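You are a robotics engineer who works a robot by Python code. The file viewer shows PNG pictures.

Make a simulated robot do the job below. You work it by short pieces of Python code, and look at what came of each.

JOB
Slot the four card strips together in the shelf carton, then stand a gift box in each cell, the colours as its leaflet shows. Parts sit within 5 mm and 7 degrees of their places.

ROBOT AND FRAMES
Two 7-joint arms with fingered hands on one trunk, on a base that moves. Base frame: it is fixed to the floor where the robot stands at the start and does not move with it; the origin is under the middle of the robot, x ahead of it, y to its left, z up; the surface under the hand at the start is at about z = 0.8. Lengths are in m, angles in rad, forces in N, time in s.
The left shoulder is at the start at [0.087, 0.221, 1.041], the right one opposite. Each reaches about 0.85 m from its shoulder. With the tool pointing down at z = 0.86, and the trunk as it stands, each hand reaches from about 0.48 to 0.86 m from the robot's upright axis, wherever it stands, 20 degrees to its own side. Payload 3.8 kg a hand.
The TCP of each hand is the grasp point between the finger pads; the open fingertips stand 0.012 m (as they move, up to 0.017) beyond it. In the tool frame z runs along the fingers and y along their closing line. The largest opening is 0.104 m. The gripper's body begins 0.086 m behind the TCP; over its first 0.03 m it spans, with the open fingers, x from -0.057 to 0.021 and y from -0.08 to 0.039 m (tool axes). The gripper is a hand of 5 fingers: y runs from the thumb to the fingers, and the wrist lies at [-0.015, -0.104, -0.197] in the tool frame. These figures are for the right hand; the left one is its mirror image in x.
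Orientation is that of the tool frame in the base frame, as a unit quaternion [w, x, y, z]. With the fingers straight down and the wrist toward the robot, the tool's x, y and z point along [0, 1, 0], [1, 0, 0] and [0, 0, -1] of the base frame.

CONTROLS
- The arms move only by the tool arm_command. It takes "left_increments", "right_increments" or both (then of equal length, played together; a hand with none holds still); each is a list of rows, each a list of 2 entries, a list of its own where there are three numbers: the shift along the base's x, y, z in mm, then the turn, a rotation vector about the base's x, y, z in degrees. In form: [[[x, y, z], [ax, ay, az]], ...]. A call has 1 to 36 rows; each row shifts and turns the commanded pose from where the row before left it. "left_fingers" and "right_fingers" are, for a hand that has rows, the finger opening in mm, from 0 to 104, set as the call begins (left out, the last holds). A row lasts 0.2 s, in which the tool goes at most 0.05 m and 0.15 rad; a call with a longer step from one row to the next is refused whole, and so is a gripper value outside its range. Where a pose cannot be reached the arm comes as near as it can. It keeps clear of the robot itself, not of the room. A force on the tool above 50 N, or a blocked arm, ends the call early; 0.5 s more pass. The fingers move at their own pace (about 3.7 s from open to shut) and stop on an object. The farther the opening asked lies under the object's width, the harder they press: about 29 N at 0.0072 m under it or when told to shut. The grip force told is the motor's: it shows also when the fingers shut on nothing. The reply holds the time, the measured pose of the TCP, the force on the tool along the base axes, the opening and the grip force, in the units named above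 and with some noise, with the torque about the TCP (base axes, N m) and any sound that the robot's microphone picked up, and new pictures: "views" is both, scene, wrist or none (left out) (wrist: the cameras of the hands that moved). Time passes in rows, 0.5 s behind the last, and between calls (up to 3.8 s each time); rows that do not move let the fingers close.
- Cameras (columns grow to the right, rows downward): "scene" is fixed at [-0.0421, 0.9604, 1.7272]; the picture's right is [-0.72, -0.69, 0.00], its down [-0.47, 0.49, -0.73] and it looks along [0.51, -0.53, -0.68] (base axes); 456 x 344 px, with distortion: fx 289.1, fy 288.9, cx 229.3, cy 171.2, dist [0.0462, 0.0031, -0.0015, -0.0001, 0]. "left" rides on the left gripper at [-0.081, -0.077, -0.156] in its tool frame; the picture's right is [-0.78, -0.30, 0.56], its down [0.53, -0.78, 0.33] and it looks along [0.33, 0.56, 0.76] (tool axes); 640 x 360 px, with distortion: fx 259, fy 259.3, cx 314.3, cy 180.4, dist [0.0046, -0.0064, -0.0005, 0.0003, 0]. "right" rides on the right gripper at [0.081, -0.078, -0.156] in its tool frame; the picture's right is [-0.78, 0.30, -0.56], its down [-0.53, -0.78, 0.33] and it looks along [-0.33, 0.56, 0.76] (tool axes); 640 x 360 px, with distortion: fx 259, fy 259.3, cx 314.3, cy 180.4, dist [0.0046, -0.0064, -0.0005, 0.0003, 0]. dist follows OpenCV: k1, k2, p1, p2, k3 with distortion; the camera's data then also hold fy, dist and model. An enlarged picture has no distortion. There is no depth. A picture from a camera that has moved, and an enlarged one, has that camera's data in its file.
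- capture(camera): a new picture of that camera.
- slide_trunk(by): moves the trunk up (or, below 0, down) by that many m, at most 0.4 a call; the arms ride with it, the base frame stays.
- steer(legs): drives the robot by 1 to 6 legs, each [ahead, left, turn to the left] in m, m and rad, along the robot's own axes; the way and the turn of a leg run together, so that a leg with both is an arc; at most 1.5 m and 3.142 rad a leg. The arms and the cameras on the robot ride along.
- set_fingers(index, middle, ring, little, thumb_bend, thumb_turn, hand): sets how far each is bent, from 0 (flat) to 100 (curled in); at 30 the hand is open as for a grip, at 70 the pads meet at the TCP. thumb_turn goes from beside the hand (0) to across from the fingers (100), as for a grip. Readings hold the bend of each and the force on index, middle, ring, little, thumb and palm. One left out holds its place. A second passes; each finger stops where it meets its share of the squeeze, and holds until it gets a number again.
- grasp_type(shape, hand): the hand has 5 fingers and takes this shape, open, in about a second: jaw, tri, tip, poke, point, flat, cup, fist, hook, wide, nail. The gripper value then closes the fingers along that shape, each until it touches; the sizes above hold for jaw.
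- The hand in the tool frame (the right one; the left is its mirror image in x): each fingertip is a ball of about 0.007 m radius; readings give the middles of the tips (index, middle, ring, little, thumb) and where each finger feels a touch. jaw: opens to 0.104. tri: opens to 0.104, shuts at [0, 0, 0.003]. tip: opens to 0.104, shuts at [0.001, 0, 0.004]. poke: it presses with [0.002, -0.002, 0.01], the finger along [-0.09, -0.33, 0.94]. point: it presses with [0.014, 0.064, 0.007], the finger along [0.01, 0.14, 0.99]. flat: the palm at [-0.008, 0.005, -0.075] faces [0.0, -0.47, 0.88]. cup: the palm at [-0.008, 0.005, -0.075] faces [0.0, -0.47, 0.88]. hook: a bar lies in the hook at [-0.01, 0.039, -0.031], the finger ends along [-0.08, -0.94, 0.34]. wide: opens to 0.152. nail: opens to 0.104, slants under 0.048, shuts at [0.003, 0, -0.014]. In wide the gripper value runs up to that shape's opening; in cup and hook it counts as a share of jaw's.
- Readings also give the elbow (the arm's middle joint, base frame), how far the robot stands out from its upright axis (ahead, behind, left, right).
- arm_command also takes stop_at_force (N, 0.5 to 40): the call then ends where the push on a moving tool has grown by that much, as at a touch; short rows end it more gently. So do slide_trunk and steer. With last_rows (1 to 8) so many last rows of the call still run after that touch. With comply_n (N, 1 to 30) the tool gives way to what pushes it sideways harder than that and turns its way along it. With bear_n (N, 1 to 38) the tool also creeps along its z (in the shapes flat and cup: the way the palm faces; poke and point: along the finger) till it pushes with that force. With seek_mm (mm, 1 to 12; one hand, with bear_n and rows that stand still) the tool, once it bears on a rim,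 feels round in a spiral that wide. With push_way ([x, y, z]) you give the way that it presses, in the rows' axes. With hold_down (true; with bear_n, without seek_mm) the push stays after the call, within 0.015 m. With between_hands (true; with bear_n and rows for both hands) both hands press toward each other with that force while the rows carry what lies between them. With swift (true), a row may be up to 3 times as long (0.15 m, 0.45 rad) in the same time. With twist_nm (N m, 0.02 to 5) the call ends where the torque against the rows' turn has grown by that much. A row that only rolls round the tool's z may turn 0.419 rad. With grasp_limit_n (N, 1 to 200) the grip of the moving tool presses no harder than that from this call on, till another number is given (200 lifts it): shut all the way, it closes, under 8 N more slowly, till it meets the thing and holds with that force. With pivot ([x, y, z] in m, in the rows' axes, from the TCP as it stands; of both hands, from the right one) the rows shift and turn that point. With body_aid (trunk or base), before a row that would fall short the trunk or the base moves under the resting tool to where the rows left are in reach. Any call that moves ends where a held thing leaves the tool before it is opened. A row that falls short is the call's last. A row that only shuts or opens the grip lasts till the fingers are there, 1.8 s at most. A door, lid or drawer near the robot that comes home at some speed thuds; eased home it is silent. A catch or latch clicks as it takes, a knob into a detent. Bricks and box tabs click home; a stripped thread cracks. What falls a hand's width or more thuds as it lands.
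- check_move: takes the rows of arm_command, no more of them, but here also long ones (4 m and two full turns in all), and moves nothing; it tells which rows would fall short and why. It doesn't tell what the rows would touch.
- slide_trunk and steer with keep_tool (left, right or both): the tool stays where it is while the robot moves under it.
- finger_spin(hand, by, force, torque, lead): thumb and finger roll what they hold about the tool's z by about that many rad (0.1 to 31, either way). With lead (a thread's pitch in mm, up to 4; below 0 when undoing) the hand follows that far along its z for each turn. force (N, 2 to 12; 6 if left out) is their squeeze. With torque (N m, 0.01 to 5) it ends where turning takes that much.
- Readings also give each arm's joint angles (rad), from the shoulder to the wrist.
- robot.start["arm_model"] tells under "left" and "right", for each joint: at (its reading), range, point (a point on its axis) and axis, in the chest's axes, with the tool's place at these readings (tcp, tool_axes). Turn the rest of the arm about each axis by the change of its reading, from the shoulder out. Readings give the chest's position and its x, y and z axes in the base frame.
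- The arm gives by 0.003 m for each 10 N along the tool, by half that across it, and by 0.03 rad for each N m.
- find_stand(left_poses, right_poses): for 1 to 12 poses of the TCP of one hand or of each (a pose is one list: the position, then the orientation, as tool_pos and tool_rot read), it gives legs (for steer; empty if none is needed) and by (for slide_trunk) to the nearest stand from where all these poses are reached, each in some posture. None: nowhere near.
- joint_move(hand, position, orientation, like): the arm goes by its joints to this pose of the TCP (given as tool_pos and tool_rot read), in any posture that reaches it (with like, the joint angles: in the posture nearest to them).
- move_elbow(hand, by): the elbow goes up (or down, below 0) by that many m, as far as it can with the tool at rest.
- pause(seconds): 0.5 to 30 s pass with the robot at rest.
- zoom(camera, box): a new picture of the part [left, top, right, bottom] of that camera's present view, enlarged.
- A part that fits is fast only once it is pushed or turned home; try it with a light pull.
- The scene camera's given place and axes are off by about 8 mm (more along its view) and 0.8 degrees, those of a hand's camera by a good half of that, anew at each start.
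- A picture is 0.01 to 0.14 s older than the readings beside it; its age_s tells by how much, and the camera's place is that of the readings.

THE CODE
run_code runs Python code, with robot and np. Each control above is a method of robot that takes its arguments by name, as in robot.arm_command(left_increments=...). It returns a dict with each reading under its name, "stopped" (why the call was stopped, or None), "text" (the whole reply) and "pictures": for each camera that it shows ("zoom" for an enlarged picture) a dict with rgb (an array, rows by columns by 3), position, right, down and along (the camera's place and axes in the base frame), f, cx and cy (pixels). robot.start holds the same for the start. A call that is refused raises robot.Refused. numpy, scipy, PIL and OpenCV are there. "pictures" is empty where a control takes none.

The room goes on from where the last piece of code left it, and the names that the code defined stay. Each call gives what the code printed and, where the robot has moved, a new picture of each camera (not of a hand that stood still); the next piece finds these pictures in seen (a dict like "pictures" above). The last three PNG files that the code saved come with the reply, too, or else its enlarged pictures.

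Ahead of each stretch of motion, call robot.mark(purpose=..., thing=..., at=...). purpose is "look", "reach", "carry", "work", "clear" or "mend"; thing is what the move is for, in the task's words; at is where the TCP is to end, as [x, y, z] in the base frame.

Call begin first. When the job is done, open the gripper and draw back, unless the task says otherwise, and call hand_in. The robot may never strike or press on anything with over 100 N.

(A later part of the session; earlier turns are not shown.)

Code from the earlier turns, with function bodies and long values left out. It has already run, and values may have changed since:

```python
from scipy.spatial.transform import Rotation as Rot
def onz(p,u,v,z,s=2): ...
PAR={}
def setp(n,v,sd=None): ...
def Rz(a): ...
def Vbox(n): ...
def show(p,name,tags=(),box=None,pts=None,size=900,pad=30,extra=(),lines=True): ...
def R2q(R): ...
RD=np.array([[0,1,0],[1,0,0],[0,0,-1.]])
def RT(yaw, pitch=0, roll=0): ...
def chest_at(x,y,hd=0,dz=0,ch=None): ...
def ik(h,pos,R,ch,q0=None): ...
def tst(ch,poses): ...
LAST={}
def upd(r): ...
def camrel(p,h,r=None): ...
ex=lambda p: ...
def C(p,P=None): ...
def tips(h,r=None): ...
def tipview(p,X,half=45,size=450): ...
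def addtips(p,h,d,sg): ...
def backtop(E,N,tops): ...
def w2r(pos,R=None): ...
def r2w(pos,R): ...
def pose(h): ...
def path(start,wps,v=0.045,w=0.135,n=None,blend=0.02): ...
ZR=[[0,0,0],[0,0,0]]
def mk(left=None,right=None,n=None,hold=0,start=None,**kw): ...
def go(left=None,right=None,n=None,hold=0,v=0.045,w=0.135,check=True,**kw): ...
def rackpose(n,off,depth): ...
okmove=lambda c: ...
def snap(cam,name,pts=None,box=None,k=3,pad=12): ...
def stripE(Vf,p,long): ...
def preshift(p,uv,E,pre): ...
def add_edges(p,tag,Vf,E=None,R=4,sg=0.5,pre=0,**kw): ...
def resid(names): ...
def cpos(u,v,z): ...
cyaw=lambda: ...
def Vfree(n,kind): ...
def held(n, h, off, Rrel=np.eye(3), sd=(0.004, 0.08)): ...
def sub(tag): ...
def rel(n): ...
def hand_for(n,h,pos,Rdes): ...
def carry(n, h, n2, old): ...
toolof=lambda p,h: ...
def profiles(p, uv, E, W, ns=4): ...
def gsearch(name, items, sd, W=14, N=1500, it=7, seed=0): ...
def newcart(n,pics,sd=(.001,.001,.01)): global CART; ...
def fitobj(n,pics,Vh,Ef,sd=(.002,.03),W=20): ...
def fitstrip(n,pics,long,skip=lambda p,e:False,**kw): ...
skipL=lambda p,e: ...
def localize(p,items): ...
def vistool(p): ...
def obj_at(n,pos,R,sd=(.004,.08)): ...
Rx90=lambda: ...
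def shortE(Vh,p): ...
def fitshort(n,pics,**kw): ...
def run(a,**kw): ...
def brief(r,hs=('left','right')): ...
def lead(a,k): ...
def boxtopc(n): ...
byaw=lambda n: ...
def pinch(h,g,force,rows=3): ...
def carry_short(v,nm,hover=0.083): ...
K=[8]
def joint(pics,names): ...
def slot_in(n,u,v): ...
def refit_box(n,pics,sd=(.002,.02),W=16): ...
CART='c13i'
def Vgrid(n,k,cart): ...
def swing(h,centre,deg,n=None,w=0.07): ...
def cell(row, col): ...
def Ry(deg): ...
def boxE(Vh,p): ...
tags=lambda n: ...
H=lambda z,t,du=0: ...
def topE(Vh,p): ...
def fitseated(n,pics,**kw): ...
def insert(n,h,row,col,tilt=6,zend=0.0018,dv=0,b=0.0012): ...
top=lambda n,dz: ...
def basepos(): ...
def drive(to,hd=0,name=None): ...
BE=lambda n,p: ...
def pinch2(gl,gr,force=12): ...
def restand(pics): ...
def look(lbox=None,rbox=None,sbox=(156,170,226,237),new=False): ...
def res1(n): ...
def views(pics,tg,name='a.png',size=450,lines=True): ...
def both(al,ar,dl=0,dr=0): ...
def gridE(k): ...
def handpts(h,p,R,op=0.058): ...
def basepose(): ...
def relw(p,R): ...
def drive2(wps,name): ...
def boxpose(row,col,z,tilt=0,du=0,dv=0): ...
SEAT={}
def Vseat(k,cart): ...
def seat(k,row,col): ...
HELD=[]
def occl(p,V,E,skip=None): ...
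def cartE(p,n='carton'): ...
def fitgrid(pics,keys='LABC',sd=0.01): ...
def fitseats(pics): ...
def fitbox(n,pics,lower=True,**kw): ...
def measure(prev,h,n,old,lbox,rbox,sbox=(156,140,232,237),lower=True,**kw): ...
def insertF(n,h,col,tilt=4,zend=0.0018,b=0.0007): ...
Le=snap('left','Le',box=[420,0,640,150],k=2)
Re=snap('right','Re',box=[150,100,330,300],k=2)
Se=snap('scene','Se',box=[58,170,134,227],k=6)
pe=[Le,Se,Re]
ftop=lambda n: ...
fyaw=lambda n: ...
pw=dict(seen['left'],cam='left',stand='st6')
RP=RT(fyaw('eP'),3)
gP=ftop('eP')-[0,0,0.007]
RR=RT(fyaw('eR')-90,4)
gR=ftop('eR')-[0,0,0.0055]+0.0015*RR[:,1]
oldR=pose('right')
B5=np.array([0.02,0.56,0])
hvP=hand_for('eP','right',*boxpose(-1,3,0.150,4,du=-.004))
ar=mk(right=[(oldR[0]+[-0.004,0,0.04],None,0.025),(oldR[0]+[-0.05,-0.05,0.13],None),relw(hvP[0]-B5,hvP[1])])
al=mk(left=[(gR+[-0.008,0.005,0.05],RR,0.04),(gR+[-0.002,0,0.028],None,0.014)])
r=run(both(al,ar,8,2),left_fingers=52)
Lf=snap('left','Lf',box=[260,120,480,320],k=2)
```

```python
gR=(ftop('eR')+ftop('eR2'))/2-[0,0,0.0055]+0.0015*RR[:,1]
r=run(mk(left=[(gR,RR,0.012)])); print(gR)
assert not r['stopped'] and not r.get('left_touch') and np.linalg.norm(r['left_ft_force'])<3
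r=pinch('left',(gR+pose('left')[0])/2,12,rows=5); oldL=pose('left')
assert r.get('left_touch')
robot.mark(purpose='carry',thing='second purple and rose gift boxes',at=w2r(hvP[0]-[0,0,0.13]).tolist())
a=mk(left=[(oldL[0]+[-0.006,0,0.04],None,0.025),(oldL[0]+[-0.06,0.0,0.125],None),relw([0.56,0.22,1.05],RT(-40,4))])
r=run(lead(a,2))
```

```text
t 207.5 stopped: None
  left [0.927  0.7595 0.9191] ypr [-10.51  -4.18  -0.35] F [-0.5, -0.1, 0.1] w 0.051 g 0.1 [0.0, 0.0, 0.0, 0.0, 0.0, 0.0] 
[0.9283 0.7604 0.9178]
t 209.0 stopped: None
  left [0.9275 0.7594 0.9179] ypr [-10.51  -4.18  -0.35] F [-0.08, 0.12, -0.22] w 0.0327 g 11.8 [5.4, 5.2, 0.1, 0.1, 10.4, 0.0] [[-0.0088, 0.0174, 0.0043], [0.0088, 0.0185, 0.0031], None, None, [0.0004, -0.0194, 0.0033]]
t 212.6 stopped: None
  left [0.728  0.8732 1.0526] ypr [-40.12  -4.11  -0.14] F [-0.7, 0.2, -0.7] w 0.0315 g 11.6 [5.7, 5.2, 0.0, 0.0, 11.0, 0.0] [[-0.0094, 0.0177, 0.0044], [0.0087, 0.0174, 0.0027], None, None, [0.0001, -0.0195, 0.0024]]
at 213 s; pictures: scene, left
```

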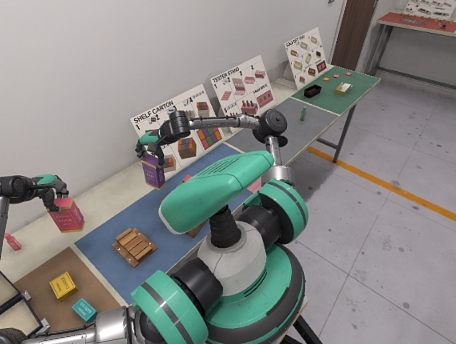

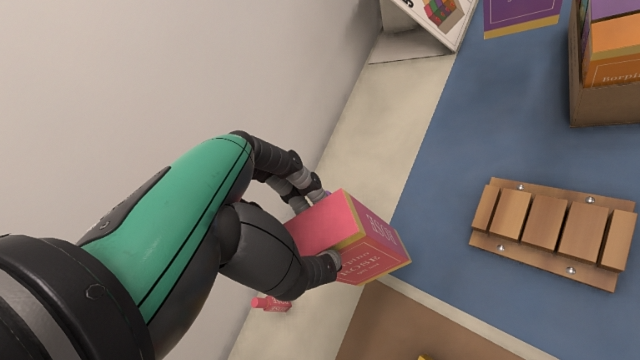

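```python
r=drive2([(0.02,0.56,0)],'st7')
pics=measure('eP','right','eP1',oldR,[330,0,640,220],[40,60,400,360],(156,135,232,237),new=True); print(cell(-1,3)); views(pics,tags('eP1'))
print({k:(PAR[k]*[1000,1000,57.3]).round(1) for k in SEAT})
def tipdepth(n,h):
    q=PAR[n]; Ro=Rot.from_rotvec(q[3:]).as_matrix(); p,R=pose(h); X=np.array(LAST[h+'_fingertips'])@R.T+p
    return ((X-q[:3])@Ro-[0,0,PAR['bdim'][2]])*1000
print(tipdepth('eP1','right').round(1))
```

```text
t 214.8 stopped: None
  left [0.5813 0.7803 1.0531] ypr [-39.95  -3.99   0.16] F [-0.5, -0.5, -0.6] w 0.0312 g 11.6 [6.3, 4.7, 0.0, 0.0, 11.0, 0.0] [[-0.0096, 0.0169, 0.0036], [0.0089, 0.0171, 0.0029], None, None, [-0.0003, -0.0182, 0.0026]]
  right [0.5334 0.49   1.0659] ypr [13.81 -8.23  0.47] F [0.1, 0.7, -0.7] w 0.0543 g 12.3 [6.2, 5.6, 0.0, 0.0, 11.7, 0.0] [[0.0087, 0.0283, 0.0037], [-0.009, 0.028, 0.0043], None, None, [-0.0002, -0.0335, 0.004]]
[0.0124, 0.5617, -0.003] (array([0.0165, 0.562 ]), np.float64(-9.999999966666667e-05))
eP1 in carton frame mm [-40.4  -19.62 149.33] ypr [ 0.84 -4.13 -0.1 ]
st7 [ 1.4876  1.1924 -0.823 ]
carton [0.575  0.5189 0.2247] moved [-0.0536  0.0226  0.0337] [ 0.3048 -1.0627 -0.5309 -0.1829 -0.0853  0.1825] [-0.558  -0.9351  0.0961 -0.1905  0.1955 -0.0462]
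eP1 in carton frame mm [-39.61 -20.24 148.55] ypr [ 0.68 -3.81 -0.21]
L: off 0.89 yaw 0.81 (n 9 rms 0.8)  A: off 43.04 yaw 0.08 (n 12 rms 0.2)  B: off 0.75 yaw 1.43 (n 0 rms 0.0)  C: off -41.12 yaw 0.36 (n 6 rms 0.4)  
eP1 in carton frame mm [-39.55 -20.24 148.36] ypr [ 0.63 -3.96 -0.34]
[('L34', 3, 0.4), ('S34', 9, 0.8), ('R34p', 9, 0.5)]
[('L34', 7, 0.4), ('S34', 9, 0.5), ('R34p', 7, 0.3)]
(np.float64(-0.03280475188433883), np.float64(-0.020640163870425728), np.float64(0.013675334018841377), array([39.7, 38.3]), np.float64(65.5))
{'back1': array([34.2, 63.7, -0.6]), 'back2': array([33.4, 22.5, -1. ]), 'back3': array([ 33.8, -19.2,   0.9]), 'back4': array([ 34.8, -63.2,   0.2]), 'front2': array([-31.7,  20.4,   1.4]), 'front4': array([-31.6, -63.7,  -0.3])}
[[ 33.8   9.5  -6.5]
 [ 33.7  -7.8  -7.1]
 [ -7.7 -26.5  60. ]
 [ -9.1 -37.   64. ]
 [-36.3   0.3 -10.1]]
at 215 s; pictures: scene, right, left, a.png
```

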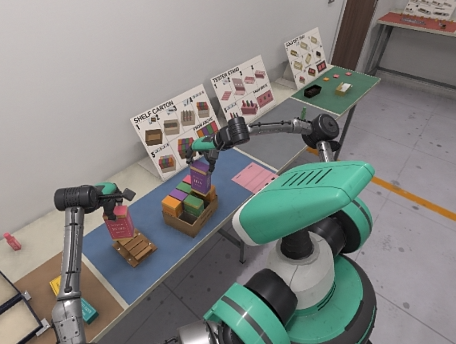

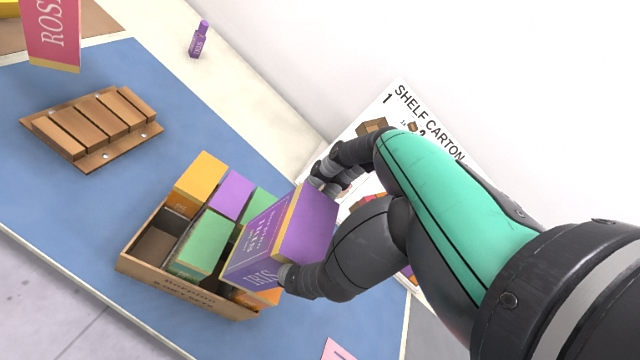

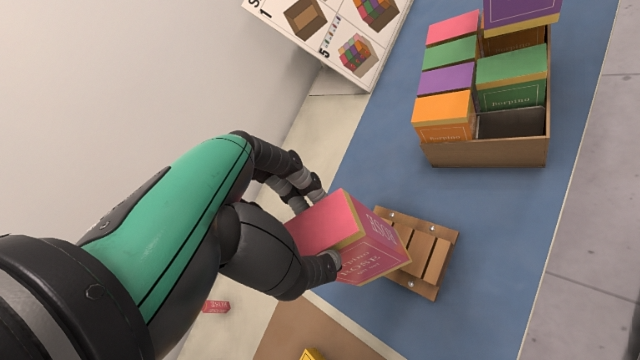

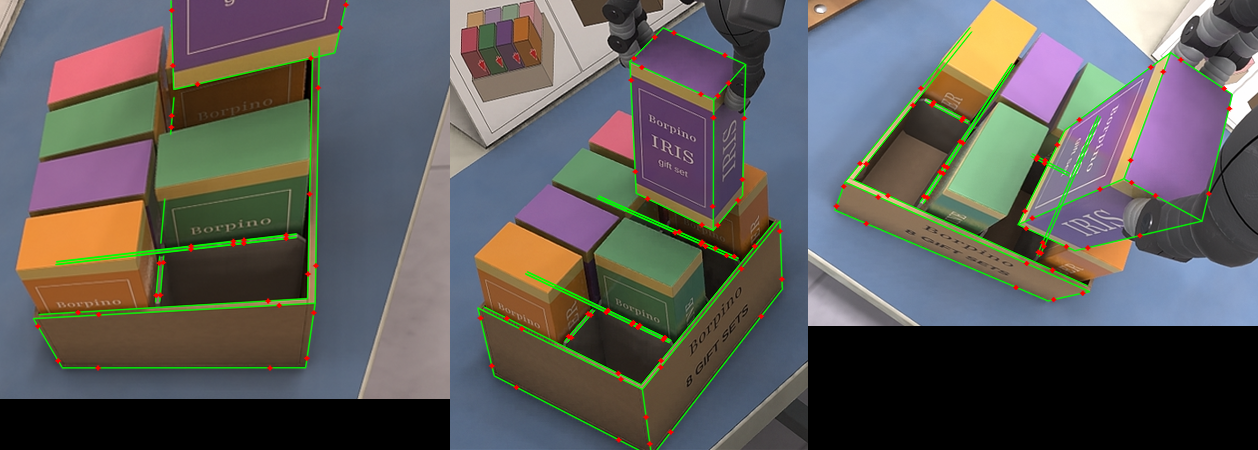

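```python
old=toolof(pics[2],'right')
w0=hand_for('eP1','right',*boxpose(-1,3,0.105,-3.5,du=-.002)); w1=hand_for('eP1','right',*boxpose(-1,3,0.083,-4,du=-.0007))
r=run(mk(right=[(*w0,0.016),(*w1,0.01)],w=0.06))
pics=measure('eP1','right','eP2',old,[330,0,640,220],[20,60,400,360],(156,150,232,237)); print(cell(-1,3)); views(pics,tags('eP2'))
print(tipdepth('eP2','right').round(1)[[0,1,4]])
```

```text
t 216.6 stopped: None
  right [0.5559 0.4947 1.0003] ypr [13.75 -0.71  1.14] F [-0.3, 0.4, -0.4] w 0.055 g 12.2 [6.1, 5.8, 0.0, 0.0, 11.7, 0.1] [[0.0083, 0.0291, 0.003], [-0.0094, 0.0281, 0.0034], None, None, [0.0009, -0.0333, 0.0039]]
eP2 in carton frame mm [-32.26 -19.19  82.84] ypr [0.66 3.56 0.29]
carton [0.575  0.519  0.2241] moved [-0.0561  0.1537 -0.0346] [ 0.1502 -0.9409 -0.3911 -0.2008 -0.0095 -0.0067] [-0.1064 -0.9319  0.5386 -0.0744 -0.1858 -0.0865]
eP2 in carton frame mm [-31.72 -16.81  83.6 ] ypr [-0.86  3.    0.99]
L: off 0.69 yaw 0.78 (n 6 rms 0.3)  A: off 43.12 yaw 0.03 (n 12 rms 0.3)  B: off 0.75 yaw 1.43 (n 0 rms 0.0)  C: off -41.13 yaw 0.13 (n 0 rms 0.0)  
eP2 in carton frame mm [-31.68 -16.93  83.32] ypr [-0.87  3.01  0.99]
[('L35', 2, 0.5), ('S35', 8, 0.5), ('R35p', 8, 0.8)]
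[('L35', 7, 0.5), ('S35', 9, 0.7), ('R35p', 7, 0.7)]
(np.float64(-0.03284039260567901), np.float64(-0.020640163870425728), np.float64(0.013675334018841377), array([39.7, 38.3]), np.float64(65.5))
[[ 34.2   9.3  -8. ]
 [ 34.5  -7.6  -7.8]
 [-36.6  -0.4 -11.3]]
at 217 s; pictures: scene, right, a.png
```

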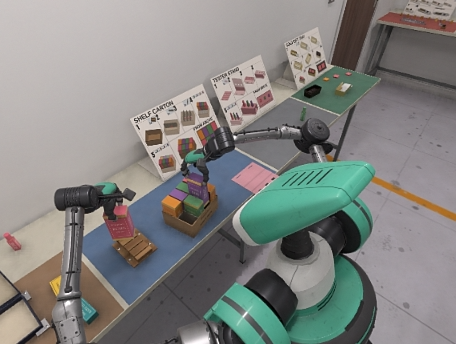

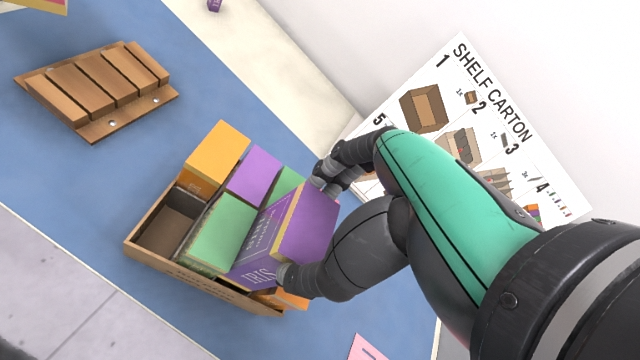

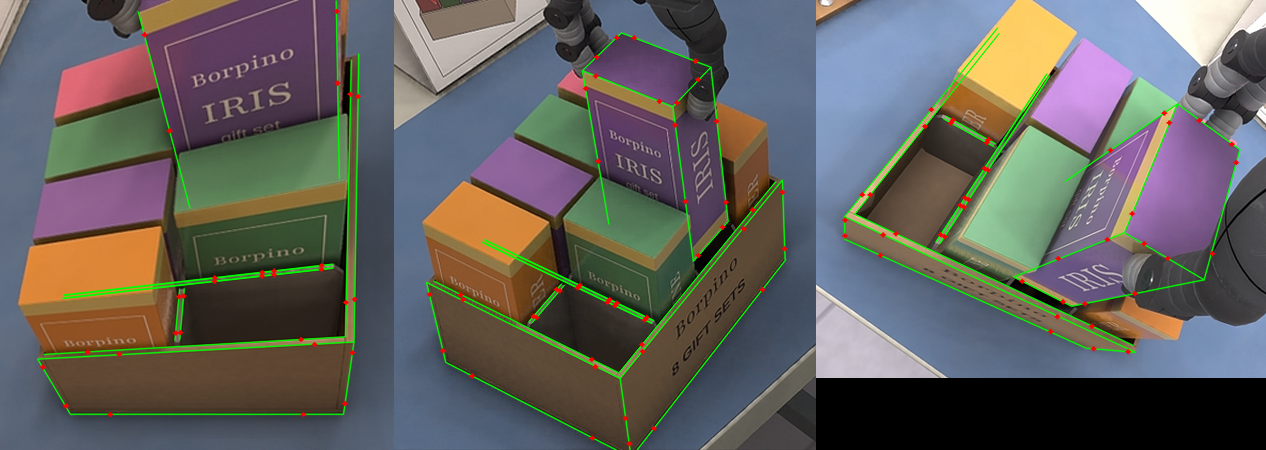

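```python
print(LAST['right_joint angles'])
old=toolof(pics[2],'right')
w1=hand_for('eP2','right',*boxpose(-1,3,0.0785,-4,du=-.0003))
r=run(mk(right=[(*w1,0.003)],w=0.03),stop_at_force=4)
pics=measure('eP2','right','eP3',old,[330,0,640,220],[20,60,400,360],(156,150,232,237)); print(cell(-1,3)); 
show(pics[1],'a.png',pts=[cpos(-.066,.01,.07),cpos(-.06,-.05,.09)],pad=25,size=600)
```

```text
[2.217, 0.757, -1.513, 1.932, 1.405, -1.372, 0.984]
t 218.0 stopped: None
  right [0.5571 0.4936 0.9952] ypr [15.8   0.6  -0.16] F [-0.7, 0.4, 0.3] w 0.0551 g 11.4 [6.0, 6.2, 0.1, 0.0, 12.2, 0.0] [[0.0082, 0.0283, 0.0029], [-0.0092, 0.0278, 0.0032], None, None, [-0.0001, -0.0328, 0.003]]
eP3 in carton frame mm [-33.35 -21.31  78.4 ] ypr [ 1.09  4.27 -0.36]
carton [0.5749 0.519  0.2242] moved [-0.2433  0.1126 -0.0037] [ 0.0205 -0.5232 -0.5004 -0.1421  0.0094 -0.0671] [ 1.5747  1.3587  0.567   0.3164 -0.4532  0.3933]
eP3 in carton frame mm [-33.68 -22.55  78.71] ypr [2.21 4.35 0.5 ]
L: off 0.80 yaw 0.67 (n 6 rms 0.9)  A: off 43.06 yaw 0.10 (n 12 rms 0.2)  B: off 0.75 yaw 1.43 (n 0 rms 0.0)  C: off -41.13 yaw 0.13 (n 0 rms 0.0)  
eP3 in carton frame mm [-33.65 -22.48  78.16] ypr [2.11 4.3  0.39]
[('L36', 2, 1.0), ('S36', 8, 0.6), ('R36p', 8, 0.6)]
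[('L36', 7, 0.6), ('S36', 9, 0.7), ('R36p', 7, 0.7)]
(np.float64(-0.032834461203578275), np.float64(-0.020640163870425728), np.float64(0.013675334018841377), array([39.7, 38.3]), np.float64(65.5))
at 218 s; pictures: scene, right, a.png
```

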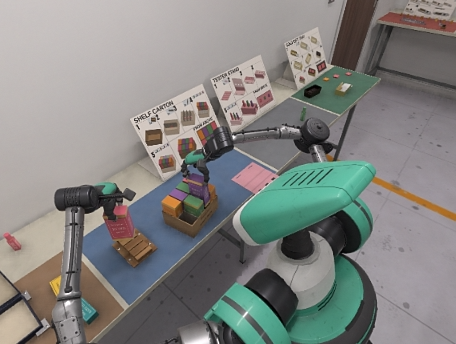

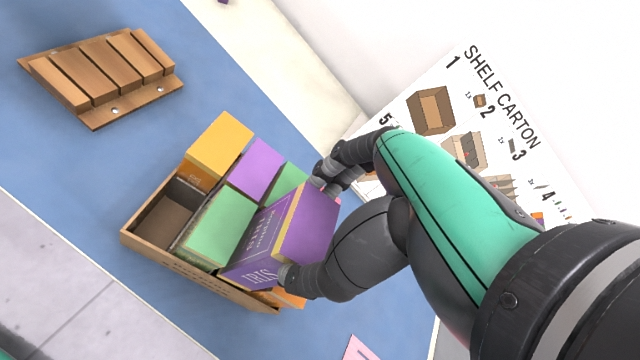

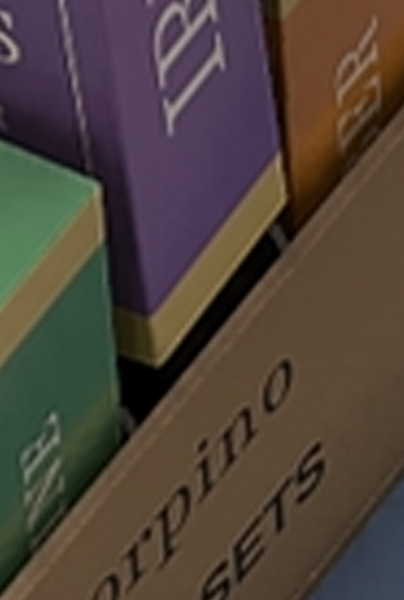

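```python
old=toolof(pics[2],'right')
p_,R_=boxpose(-1,3,0.0775,-4.3,du=-.0003,dv=-.0004); R_=Rz(np.radians(0.3))@R_
w1=hand_for('eP3','right',p_,R_)
r=run(mk(right=[(*w1,0.002),(w1[0]-[0,0,0.003],None,0.002)],w=0.03),stop_at_force=4)
pics=measure('eP3','right','eP4',old,[330,0,640,220],[20,60,400,360],(156,150,232,237)); print(cell(-1,3)); 
show(pics[1],'a.png',pts=[cpos(-.066,.01,.07),cpos(-.06,-.05,.09)],pad=25,size=600)
```

```text
t 219.2 stopped: None
  right [0.5558 0.4928 0.9918] ypr [14.74  0.38 -0.44] F [-0.4, -0.3, -0.5] w 0.055 g 11.8 [5.6, 6.0, 0.1, 0.0, 11.6, 0.0] [[0.0079, 0.0285, 0.0038], [-0.0087, 0.0277, 0.0044], None, None, [0.0001, -0.0328, 0.0028]]
eP4 in carton frame mm [-34.67 -23.33  74.73] ypr [1.04 4.08 0.12]
carton [0.5751 0.5188 0.2252] moved [ 0.0739 -0.1923  0.0474] [-0.0106 -0.9956 -0.213  -0.2149 -0.0243 -0.0108] [-2.5    -1.1207 -0.0683 -0.2276  0.4648 -0.3462]
eP4 in carton frame mm [-34.5  -24.58  76.07] ypr [ 2.26  4.29 -1.73]
L: off 0.61 yaw 0.72 (n 6 rms 0.3)  A: off 43.18 yaw 0.01 (n 12 rms 0.3)  B: off 0.75 yaw 1.43 (n 0 rms 0.0)  C: off -41.13 yaw 0.13 (n 0 rms 0.0)  
eP4 in carton frame mm [-34.51 -24.67  75.9 ] ypr [ 2.21  4.34 -1.7 ]
[('L37', 4, 1.0), ('S37', 8, 0.6), ('R37p', 7, 0.6)]
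[('L37', 7, 0.5), ('S37', 9, 0.7), ('R37p', 7, 0.5)]
(np.float64(-0.03288422111543527), np.float64(-0.020640163870425728), np.float64(0.013675334018841377), array([39.7, 38.3]), np.float64(65.4))
at 219 s; pictures: scene, a.png
```

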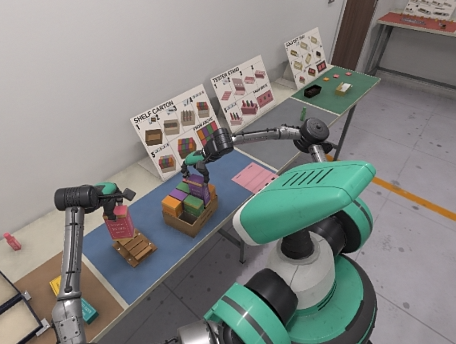

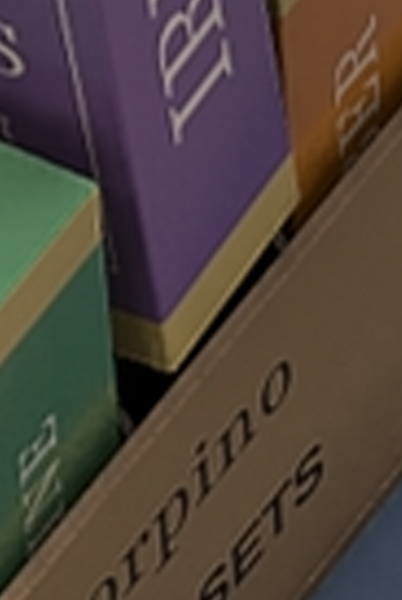

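```python
old=toolof(pics[2],'right')
pics=measure('eP4','right','eP5',old,[330,0,640,220],[20,60,400,360],(156,150,232,237))
Zr=snap('right','Zr',box=[195,240,302,300],k=6)
show(Zr,'a.png',box=[0,0,640,360],size=900,extra=[]); show(pics[1],'b.png',['eP5'],size=800,pad=60,extra=[(Vgrid(f'g{k}{K[0]}',k,CART),[(1,2),(15,16)]) for k in 'BC'])
```

```text
eP5 in carton frame mm [-34.51 -24.67  75.9 ] ypr [ 2.21  4.34 -1.7 ]
carton [0.5751 0.5188 0.2251] moved [-0.1392  0.1199 -0.003 ] [-0.014  -0.9957 -0.21   -0.2134 -0.0171 -0.0036] [-2.5129 -1.1651 -0.0233 -0.2257  0.466  -0.3413]
eP5 in carton frame mm [-34.48 -24.57  76.03] ypr [ 2.29  4.28 -1.71]
L: off 0.57 yaw 0.69 (n 6 rms 0.3)  A: off 43.18 yaw 0.00 (n 12 rms 0.3)  B: off 0.75 yaw 1.43 (n 0 rms 0.0)  C: off -41.13 yaw 0.13 (n 0 rms 0.0)  
eP5 in carton frame mm [-34.49 -24.66  75.8 ] ypr [ 2.23  4.33 -1.67]
[('L38', 4, 1.0), ('S38', 8, 0.7), ('R38p', 7, 0.6)]
[('L38', 7, 0.6), ('S38', 9, 0.8), ('R38p', 7, 0.5)]
at 219 s; pictures: a.png, b.png
```

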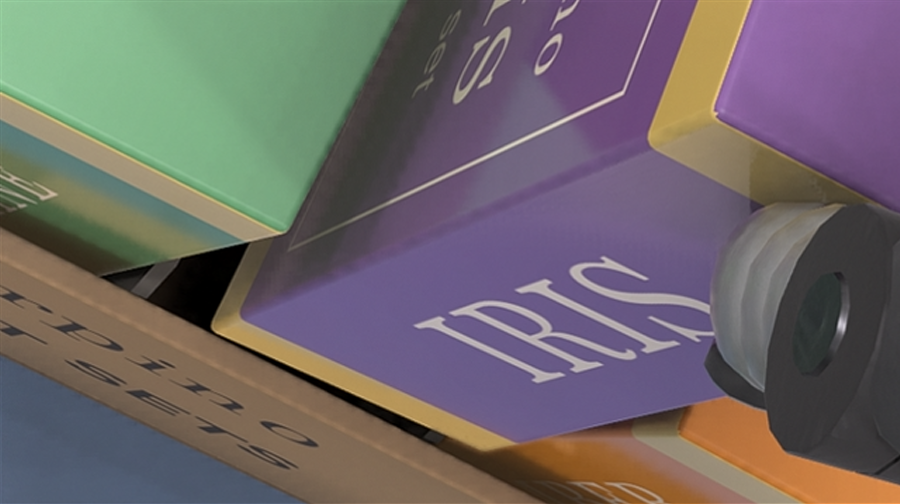

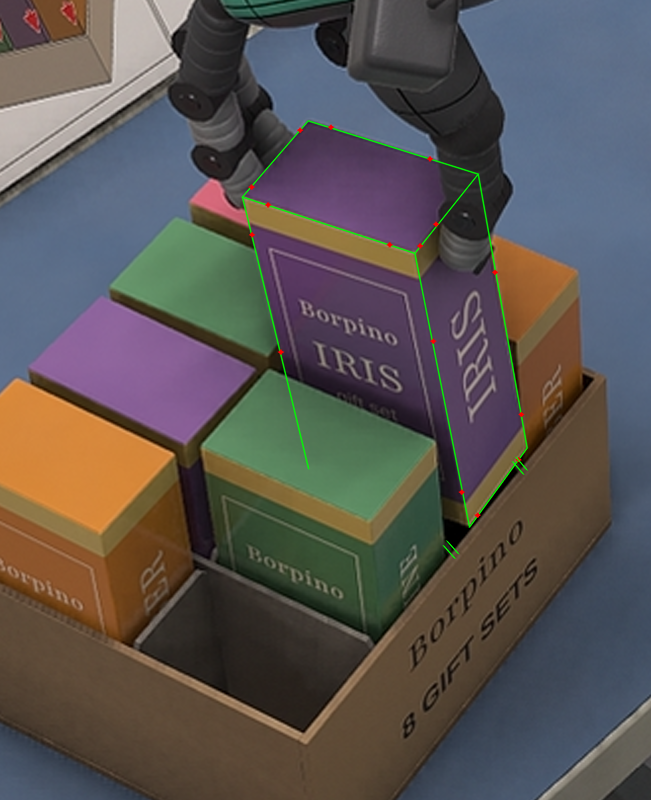

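```python
old=toolof(pics[2],'right'); pr,Rr_=pose('right'); Rc=Rz(PAR[CART][2])
r=run(mk(right=[(pr+Rc@[0.0006,0.0045,0.0006],Rz(np.radians(-0.8))@Rr_,0.0015)],w=0.03),stop_at_force=4)
pics=measure('eP5','right','eP6',old,[330,0,640,220],[20,60,400,360],(156,150,232,237))
def corners(n):
    V=Vfree(n,'box')(PAR); return ((V-cpos(0,0,0))@Rz(PAR[CART][2])*1000).round(1)
print(corners('eP6')[:4],corners('eP6')[4:].mean(0))
Zr=snap('right','Zr',box=[195,240,302,300],k=6); show(Zr,'a.png',box=[0,0,640,360],size=640)
```

```text
t 220.4 stopped: None
  right [0.5568 0.4981 0.9931] ypr [13.76  0.47 -0.51] F [0.0, -0.4, -0.2] w 0.055 g 12.0 [5.6, 5.9, 0.0, 0.0, 11.4, 0.0] [[0.0077, 0.028, 0.004], [-0.0087, 0.0277, 0.0039], None, None, [0.0, -0.0328, 0.0025]]
eP6 in carton frame mm [-32.56 -19.7   77.12] ypr [ 1.24  4.42 -1.75]
carton [0.575  0.5189 0.2249] moved [-0.2683  0.1726 -0.0073] [ 0.1935 -0.8163  0.02   -0.1925  0.0056 -0.0151] [-0.2999  0.8238  0.1374  0.2657 -0.1094  0.1835]
eP6 in carton frame mm [-33.87 -20.26  76.33] ypr [ 0.69  4.6  -1.76]
L: off 0.64 yaw 0.67 (n 6 rms 0.4)  A: off 43.11 yaw 0.03 (n 12 rms 0.3)  B: off 0.75 yaw 1.43 (n 0 rms 0.0)  C: off -41.13 yaw 0.13 (n 0 rms 0.0)  
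eP6 in carton frame mm [-33.86 -20.39  75.93] ypr [ 0.6   4.64 -1.76]
[('L39', 4, 0.8), ('S39', 7, 0.7), ('R39p', 8, 0.6)]
[('L39', 7, 0.7), ('S39', 9, 0.8), ('R39p', 7, 0.6)]
[[ -3.7  -1.9  72.9]
 [ -3.3 -38.3  74. ]
 [-64.  -38.9  79. ]
 [-64.5  -2.5  77.8]] [-24.    -16.525 197.8  ]
at 220 s; pictures: scene, right, a.png
```

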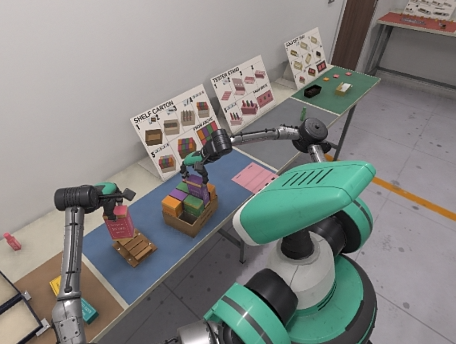

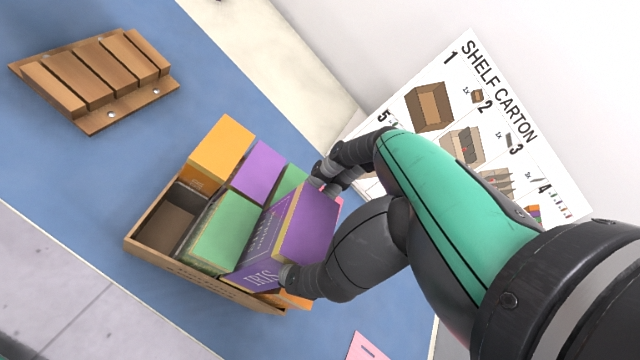

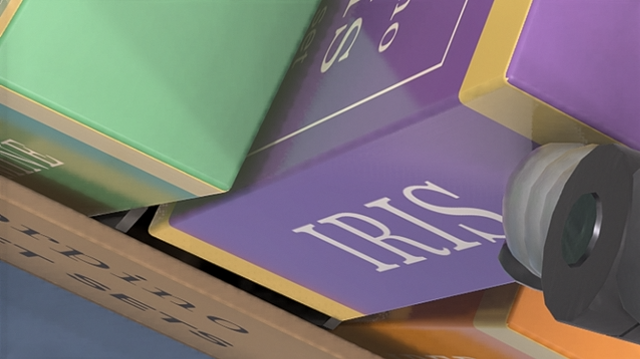

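```python
old=toolof(pics[2],'right'); pr,Rr_=pose('right'); print(tipdepth('eP6','right').round(1)[[0,1,4]])
H=lambda z,t:hand_for('eP6','right',*boxpose(-1,3,z,t))
r=run(mk(right=[(pr+Rc@[0.0006,0,-0.002],None,0.002),(pr+Rc@[0.0006,0,-0.010],None,0.003),(*H(0.052,0),0.004),(*H(0.0205,0),0.006)],w=0.04),stop_at_force=3.5)
pics=measure('eP6','right','eP7',old,[330,0,640,220],[0,40,400,360],(156,160,232,237),lower=False); views(pics,tags('eP7'),lines=False)
```

```text
[[ 35.    9.3  -7. ]
 [ 34.7  -7.6  -7.1]
 [-35.8   0.1 -11.1]]
t 224.0 stopped: None
  right [0.549  0.4935 0.9376] ypr [13.65 -3.82  1.26] F [0.1, -0.2, -0.9] w 0.055 g 12.1 [5.7, 5.6, 0.1, 0.0, 11.3, 0.0] [[0.008, 0.0284, 0.0041], [-0.0089, 0.0281, 0.003], None, None, [0.0012, -0.0327, 0.0033]]
eP7 in carton frame mm [-33.81 -19.49  19.83] ypr [0.61 0.35 0.03]
carton [0.5751 0.5189 0.2262] moved [-0.0289  0.1147  0.0623] [-0.1348 -0.9383 -0.4707 -0.2117 -0.0336 -0.033 ] [-2.0377 -0.2454  0.3762 -0.0381  0.3019 -0.2585]
eP7 in carton frame mm [-34.45 -19.04  20.36] ypr [-0.05  0.57 -0.27]
L: off 0.64 yaw 0.64 (n 6 rms 0.5)  A: off 43.17 yaw 0.04 (n 12 rms 0.2)  B: off 0.75 yaw 1.43 (n 0 rms 0.0)  C: off -41.13 yaw 0.13 (n 0 rms 0.0)  
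eP7 in carton frame mm [-34.39 -19.09  20.19] ypr [-0.07  0.56 -0.29]
[('L40', 6, 0.9), ('S40', 6, 0.6), ('R40p', 6, 0.7)]
[('L40', 7, 0.5), ('S40', 9, 0.6), ('R40p', 7, 0.5)]
at 225 s; pictures: scene, right, a.png
```

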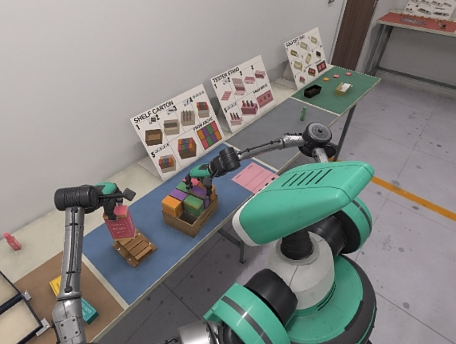

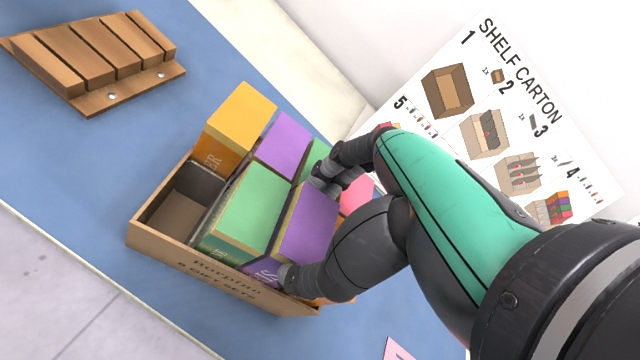

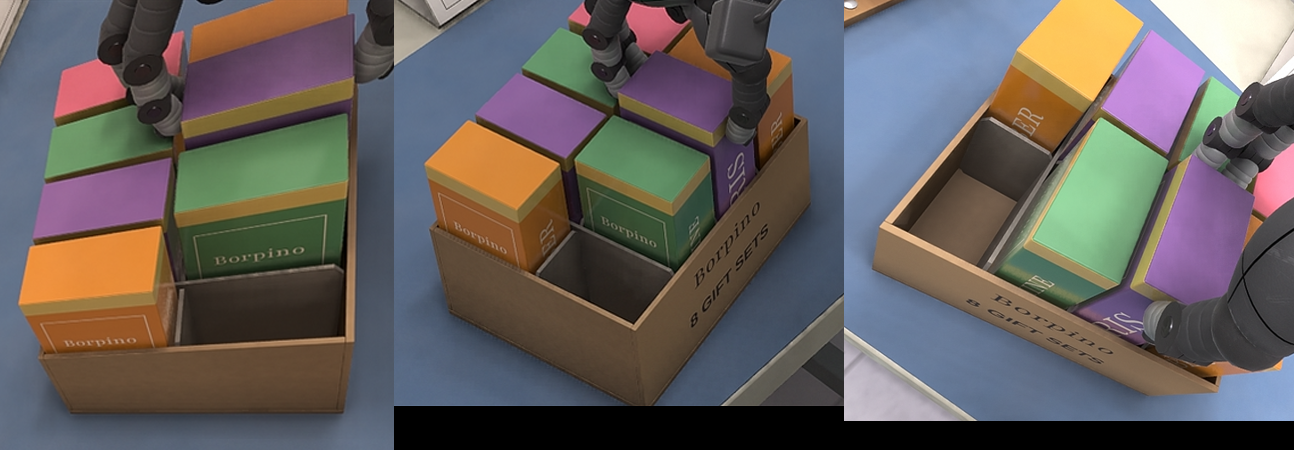

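```python
pr,_=pose('right')
robot.mark(purpose='clear',thing='second purple gift box',at=[0.50,0.34,1.05])
r=upd(robot.arm_command(right_increments=[ZR],right_fingers=70)); brief(r,['right'])
assert r['right_grasp_force']<1
obj_at('eP8i',*boxpose(-1,3,0.0038))
pics=measure('eP8i','right','eP8',pose('right'),[260,0,640,320],[0,40,400,360],(156,160,232,237),lower=False)
assert rel('eP8')[0][2]<0.006
seat('front3',-1,3)
Sd=snap('scene','Sd2',box=[80,190,156,247],k=6)
carry('eR2','left','eR3',oldL); HELD[:]=['eR3']; rel('eR3'); fitbox('eR3',[pics[0],Sd],sd=(.003,.04),W=28); res1('eR3'); old=toolof(pics[0],'left'); print(tipdepth('eR3','left').round(1)[[0,1,4]])
w0=hand_for('eR3','left',*boxpose(-1,1,0.115,4,du=-.005,dv=.012)); w1=hand_for('eR3','left',*boxpose(-1,1,0.084,4,du=0))
print(np.degrees(Rot.from_matrix(w1[1]@RD.T).as_euler('ZYX')),cell(-1,1))
views(pics,tags('eP8'),lines=False)
```

```text
t 226.5 stopped: None
  right [0.548  0.4934 0.9385] ypr [13.65 -3.82  1.26] F [0.13, -0.07, -0.03] w 0.0708 g 0.0 [0.1, 0.1, 0.1, 0.1, 0.0, 0.0] 
eP8 in carton frame mm [-32.9  -20.64   3.8 ] ypr [0.78 0.   0.  ]
carton [0.5749 0.519  0.2259] moved [-0.2271  0.1469 -0.0102] [ 0.2721 -0.6927  0.3068 -0.2002 -0.0227 -0.0453] [ 2.643   1.6781  0.6422  0.5167 -0.8356  0.6815]
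eP8 in carton frame mm [-29.37 -22.17   3.51] ypr [ 0.63 -1.15 -1.15]
L: off 0.77 yaw 0.45 (n 6 rms 1.1)  A: off 43.06 yaw 0.16 (n 11 rms 0.3)  B: off 0.75 yaw 1.43 (n 0 rms 0.0)  C: off -41.13 yaw 0.13 (n 0 rms 0.0)  
eP8 in carton frame mm [-30.25 -21.23   3.89] ypr [ 0.6  -0.88 -0.93]
[('L41', 3, 0.6), ('S41', 6, 0.6), ('R41p', 5, 1.0)]
[('L41', 7, 0.7), ('S41', 9, 0.6), ('R41p', 7, 0.6)]
eP8 in carton frame mm [-30.25 -21.23   3.89] ypr [ 0.6  -0.88 -0.93]
eR3 in carton frame mm [ 67.83 254.9  134.59] ypr [37.07 -0.65 -0.13]
eR3 in carton frame mm [ 67.25 252.6  133.58] ypr [37.52 -0.04 -0.6 ]
[('L41', 8, 1.0), ('Sd2', 8, 1.1)]
[[ -9.7 -21.9  -6.9]
 [  8.4 -22.1  -6.4]
 [ -0.7  25.2  -8.7]]
[-77.7133  -3.3552   4.1186] (np.float64(-0.0332531912676169), np.float64(0.06358334797060897), np.float64(0.000696213666201619), array([38.9, 39. ]), np.float64(64.6))
at 226 s; pictures: scene, right, a.png
```

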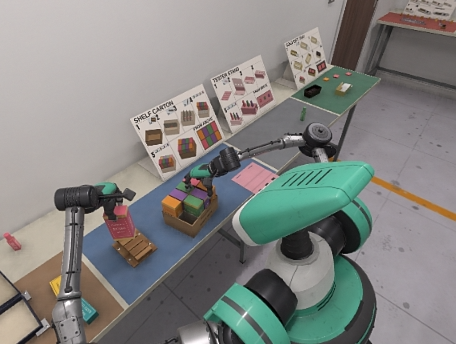

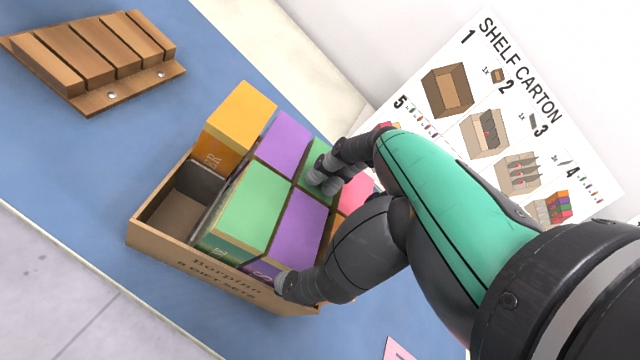

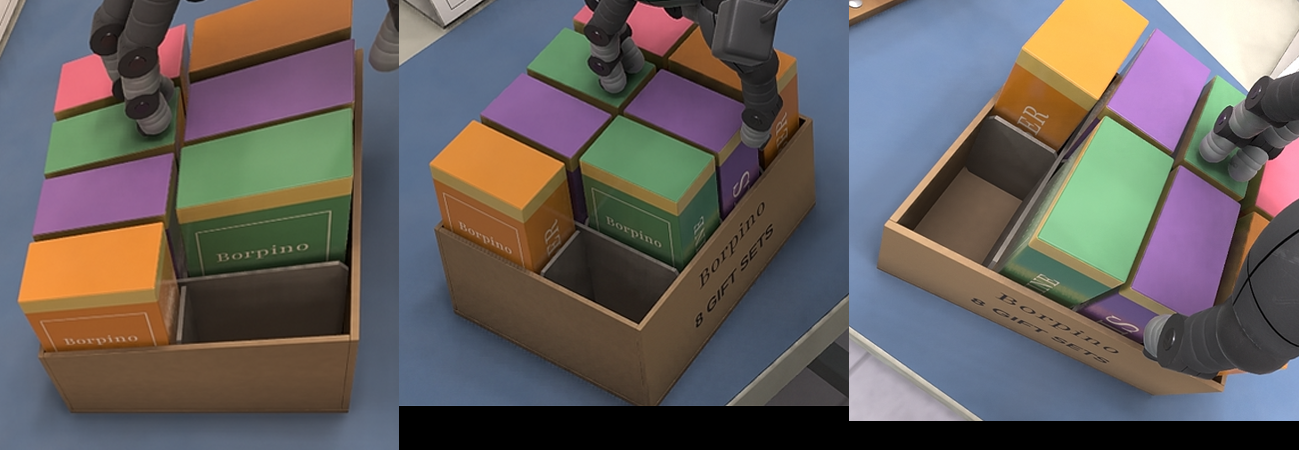

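```python
robot.mark(purpose='carry',thing='second rose gift box',at=w2r(hand_for('eR3','left',*boxpose(-1,1,0.02))[0]).tolist())
pr,_=pose('right')
a=both(mk(left=[(*w0,0.035),(*w1,0.010)]),mk(right=[(pr+[0,0,0.035],None,0.028),(np.array([0.50,0.34,1.04]),RT(25))]),dl=2)
r=run(a)
pics=measure('eR3','left','eR4',old,[260,40,540,360],[0,0,360,280],(150,150,226,237)); print(cell(-1,1)); print(corners('eR4')[:4]); views(pics,tags('eR4'))
```

```text
t 229.7 stopped: None
  left [0.519  0.5698 1.0034] ypr [-77.63  -3.3    3.79] F [0.0, -0.2, -0.1] w 0.0298 g 11.7 [5.7, 5.0, 0.0, 0.0, 10.7, 0.0] [[-0.009, 0.0169, 0.0032], [0.0095, 0.0169, 0.0035], None, None, [-0.0001, -0.0188, 0.003]]
  right [0.502  0.3411 1.0417] ypr [25.02 -0.04  0.16] F [0.0, 0.4, 0.2] w 0.0708 g 0.2 [0.1, 0.0, 0.0, 0.0, 0.1, 0.1] 
eR4 in carton frame mm [-35.37  62.17  84.63] ypr [ 0.1  -3.68  0.06]
carton [0.575  0.5188 0.2254] moved [-0.0401 -0.0987 -0.049 ] [-0.5135 -1.0616  0.3052 -0.3319  0.1492 -0.0159] [ 0.1288  1.5695  0.2758  0.2155 -0.1354  0.2266]
eR4 in carton frame mm [-35.21  64.62  85.08] ypr [-0.18 -3.72  0.2 ]
L: off 0.71 yaw 0.52 (n 0 rms 0.0)  A: off 43.11 yaw 0.08 (n 0 rms 0.0)  B: off 0.75 yaw 1.43 (n 0 rms 0.0)  C: off -41.29 yaw 0.44 (n 0 rms 0.0)  
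eR4 in carton frame mm [-35.03  64.44  84.49] ypr [-0.1  -3.69  0.23]
[('L42', 8, 1.2), ('S42', 8, 1.1), ('R42p', 7, 0.9)]
[('L42', 9, 0.5), ('S42', 9, 0.6), ('R42p', 6, 1.9)]
(np.float64(-0.0332531912676169), np.float64(0.06358334797060897), np.float64(0.000696213666201619), array([38.9, 39. ]), np.float64(64.6))
[[ -4.6  82.6  86.5]
 [ -4.7  46.2  86.4]
 [-65.5  46.3  82.5]
 [-65.4  82.7  82.6]]
at 230 s; pictures: scene, right, left, a.png
```

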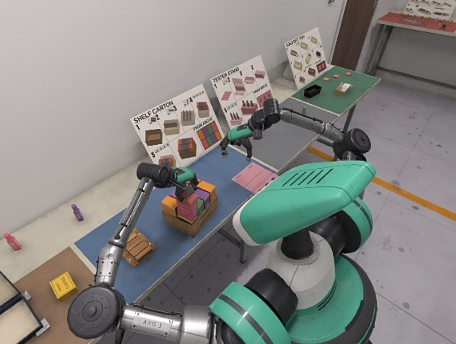

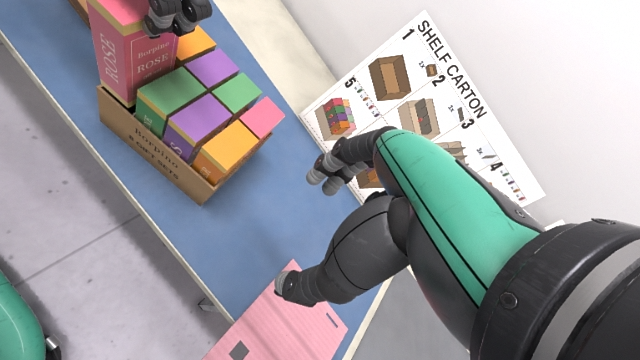

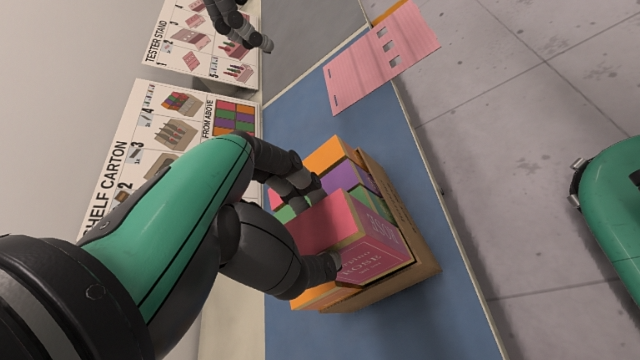

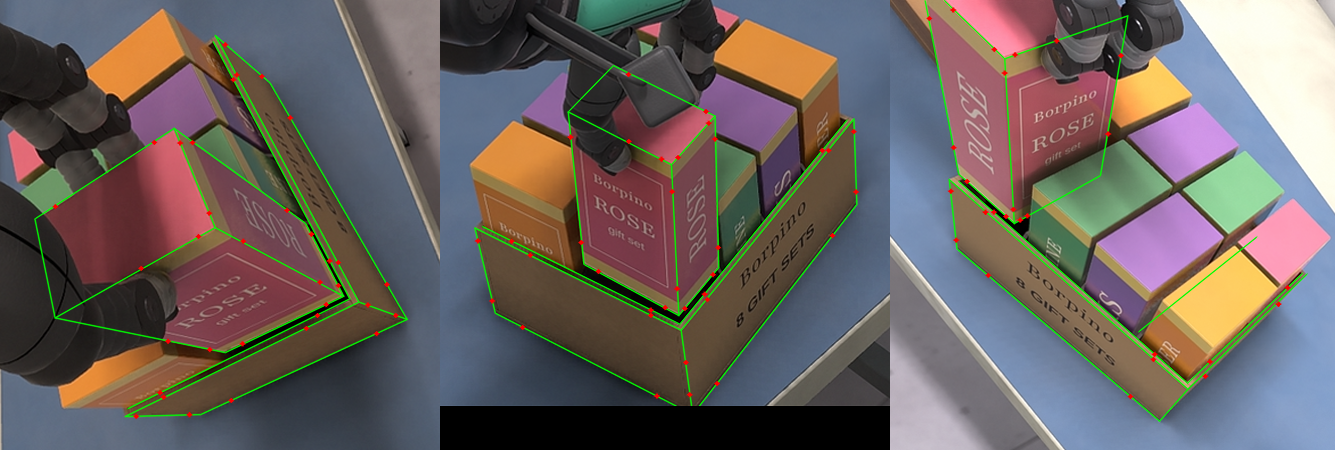

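```python
old=toolof(pics[0],'left'); pl,_=pose('left'); Rc=Rz(PAR[CART][2])
r=run(mk(left=[(pl+Rc@[0.002,-0.0011,-0.0035],None,0.003),(pl+Rc@[0.002,-0.0011,-0.0075],None,0.003)]),stop_at_force=3.5)
pics=measure('eR4','left','eR5',old,[260,40,540,360],[0,0,360,280],(150,150,226,237)); print(corners('eR5')[:4]); views(pics,tags('eR5'),lines=False,size=350)
```

```text
t 231.1 stopped: None
  left [0.5222 0.5708 0.9947] ypr [-77.52  -3.31   3.9 ] F [-0.7, 0.7, 0.6] w 0.0298 g 12.0 [5.7, 5.0, 0.0, 0.0, 10.8, 0.0] [[-0.0092, 0.0171, 0.0038], [0.0091, 0.0171, 0.0041], None, None, [-0.0001, -0.0193, 0.0033]]
eR5 in carton frame mm [-31.47  64.69  75.81] ypr [ 0.02 -3.8   0.21]
carton [0.5751 0.5189 0.2252] moved [-0.0882  0.1506  0.0417] [ 0.4998  0.2516  0.8878 -0.0929 -0.0299 -0.0782] [-0.021   2.0438 -0.089   0.437  -0.0183  0.1395]
eR5 in carton frame mm [-32.22  63.21  76.6 ] ypr [ 0.01 -3.63 -0.04]
L: off 0.71 yaw 0.52 (n 0 rms 0.0)  A: off 43.11 yaw 0.08 (n 0 rms 0.0)  B: off 0.75 yaw 1.43 (n 0 rms 0.0)  C: off -41.29 yaw 0.44 (n 0 rms 0.0)  
eR5 in carton frame mm [-32.09  63.1   76.23] ypr [ 0.03 -3.62  0.03]
[('L43', 8, 1.2), ('S43', 8, 1.2), ('R43p', 6, 0.9)]
[('L43', 9, 0.5), ('S43', 9, 0.5), ('R43p', 5, 0.7)]
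[[ -1.7  81.3  78.2]
 [ -1.7  44.9  78.1]
 [-62.5  44.9  74.3]
 [-62.5  81.3  74.3]]
at 231 s; pictures: scene, left, a.png
```

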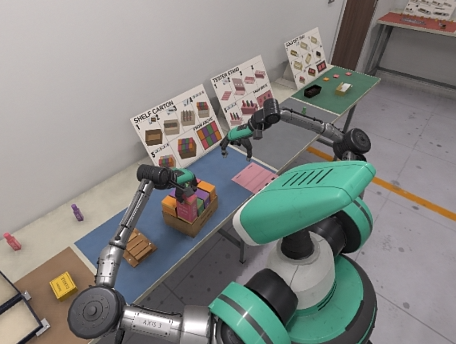

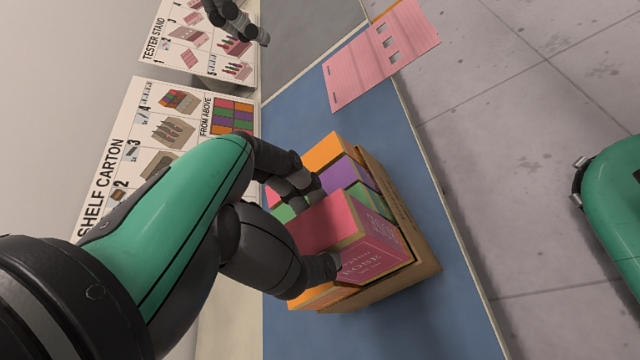

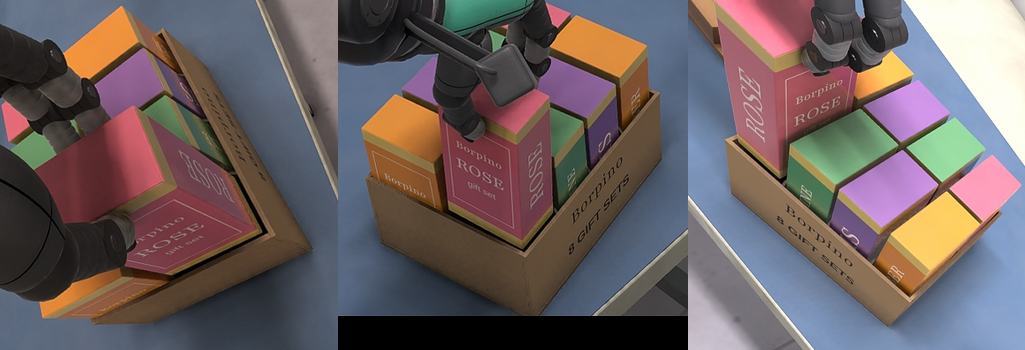

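```python
old=toolof(pics[0],'left'); pl,_=pose('left'); print(tipdepth('eR5','left').round(1)[[0,1,4]])
H=lambda z,t:hand_for('eR5','left',*boxpose(-1,1,z,t))
r=run(mk(left=[(pl+Rc@[-0.0014,0.0005,-0.002],None,0.002),(pl+Rc@[-0.0014,0.0005,-0.009],None,0.003),(*H(0.055,0),0.005),(*H(0.0205,0),0.006)],w=0.04),stop_at_force=3.5)
pics=measure('eR5','left','eR6',old,[260,20,560,360],[0,0,360,280],(150,165,226,237),lower=False); views(pics,tags('eR6'),lines=False,size=400)
```

```text
[[ -9.8 -22.6  -7.2]
 [  8.3 -22.7  -6.6]
 [ -1.1  24.6  -9. ]]
t 234.6 stopped: None
  left [0.53   0.5729 0.9407] ypr [-77.31  -3.41   0.54] F [-0.5, -0.5, -1.2] w 0.0297 g 12.3 [5.7, 5.3, 0.0, 0.0, 11.1, 0.0] [[-0.0085, 0.017, 0.0037], [0.009, 0.0179, 0.0036], None, None, [0.0001, -0.0189, 0.003]]
eR6 in carton frame mm [-30.93  63.24  21.96] ypr [ 0.05 -0.27 -0.04]
carton [0.5751 0.5189 0.2248] moved [-0.0988  0.1447  0.0165] [-1.1399  2.0081  0.4851  0.1964  0.1966 -0.3912] [-0.0596  1.9525  0.0615  0.3947 -0.043   0.1407]
eR6 in carton frame mm [-31.1   64.25  21.8 ] ypr [-0.81 -0.2   0.97]
L: off 0.71 yaw 0.52 (n 0 rms 0.0)  A: off 43.11 yaw 0.08 (n 0 rms 0.0)  B: off 0.75 yaw 1.43 (n 0 rms 0.0)  C: off -41.29 yaw 0.44 (n 0 rms 0.0)  
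eR6 in carton frame mm [-30.96  64.06  21.31] ypr [-0.82 -0.19  0.97]
[('L44', 4, 0.7), ('S44', 6, 1.4), ('R44p', 5, 0.6)]
[('L44', 9, 0.7), ('S44', 9, 0.5), ('R44p', 6, 0.8)]
at 235 s; pictures: scene, left, a.png
```

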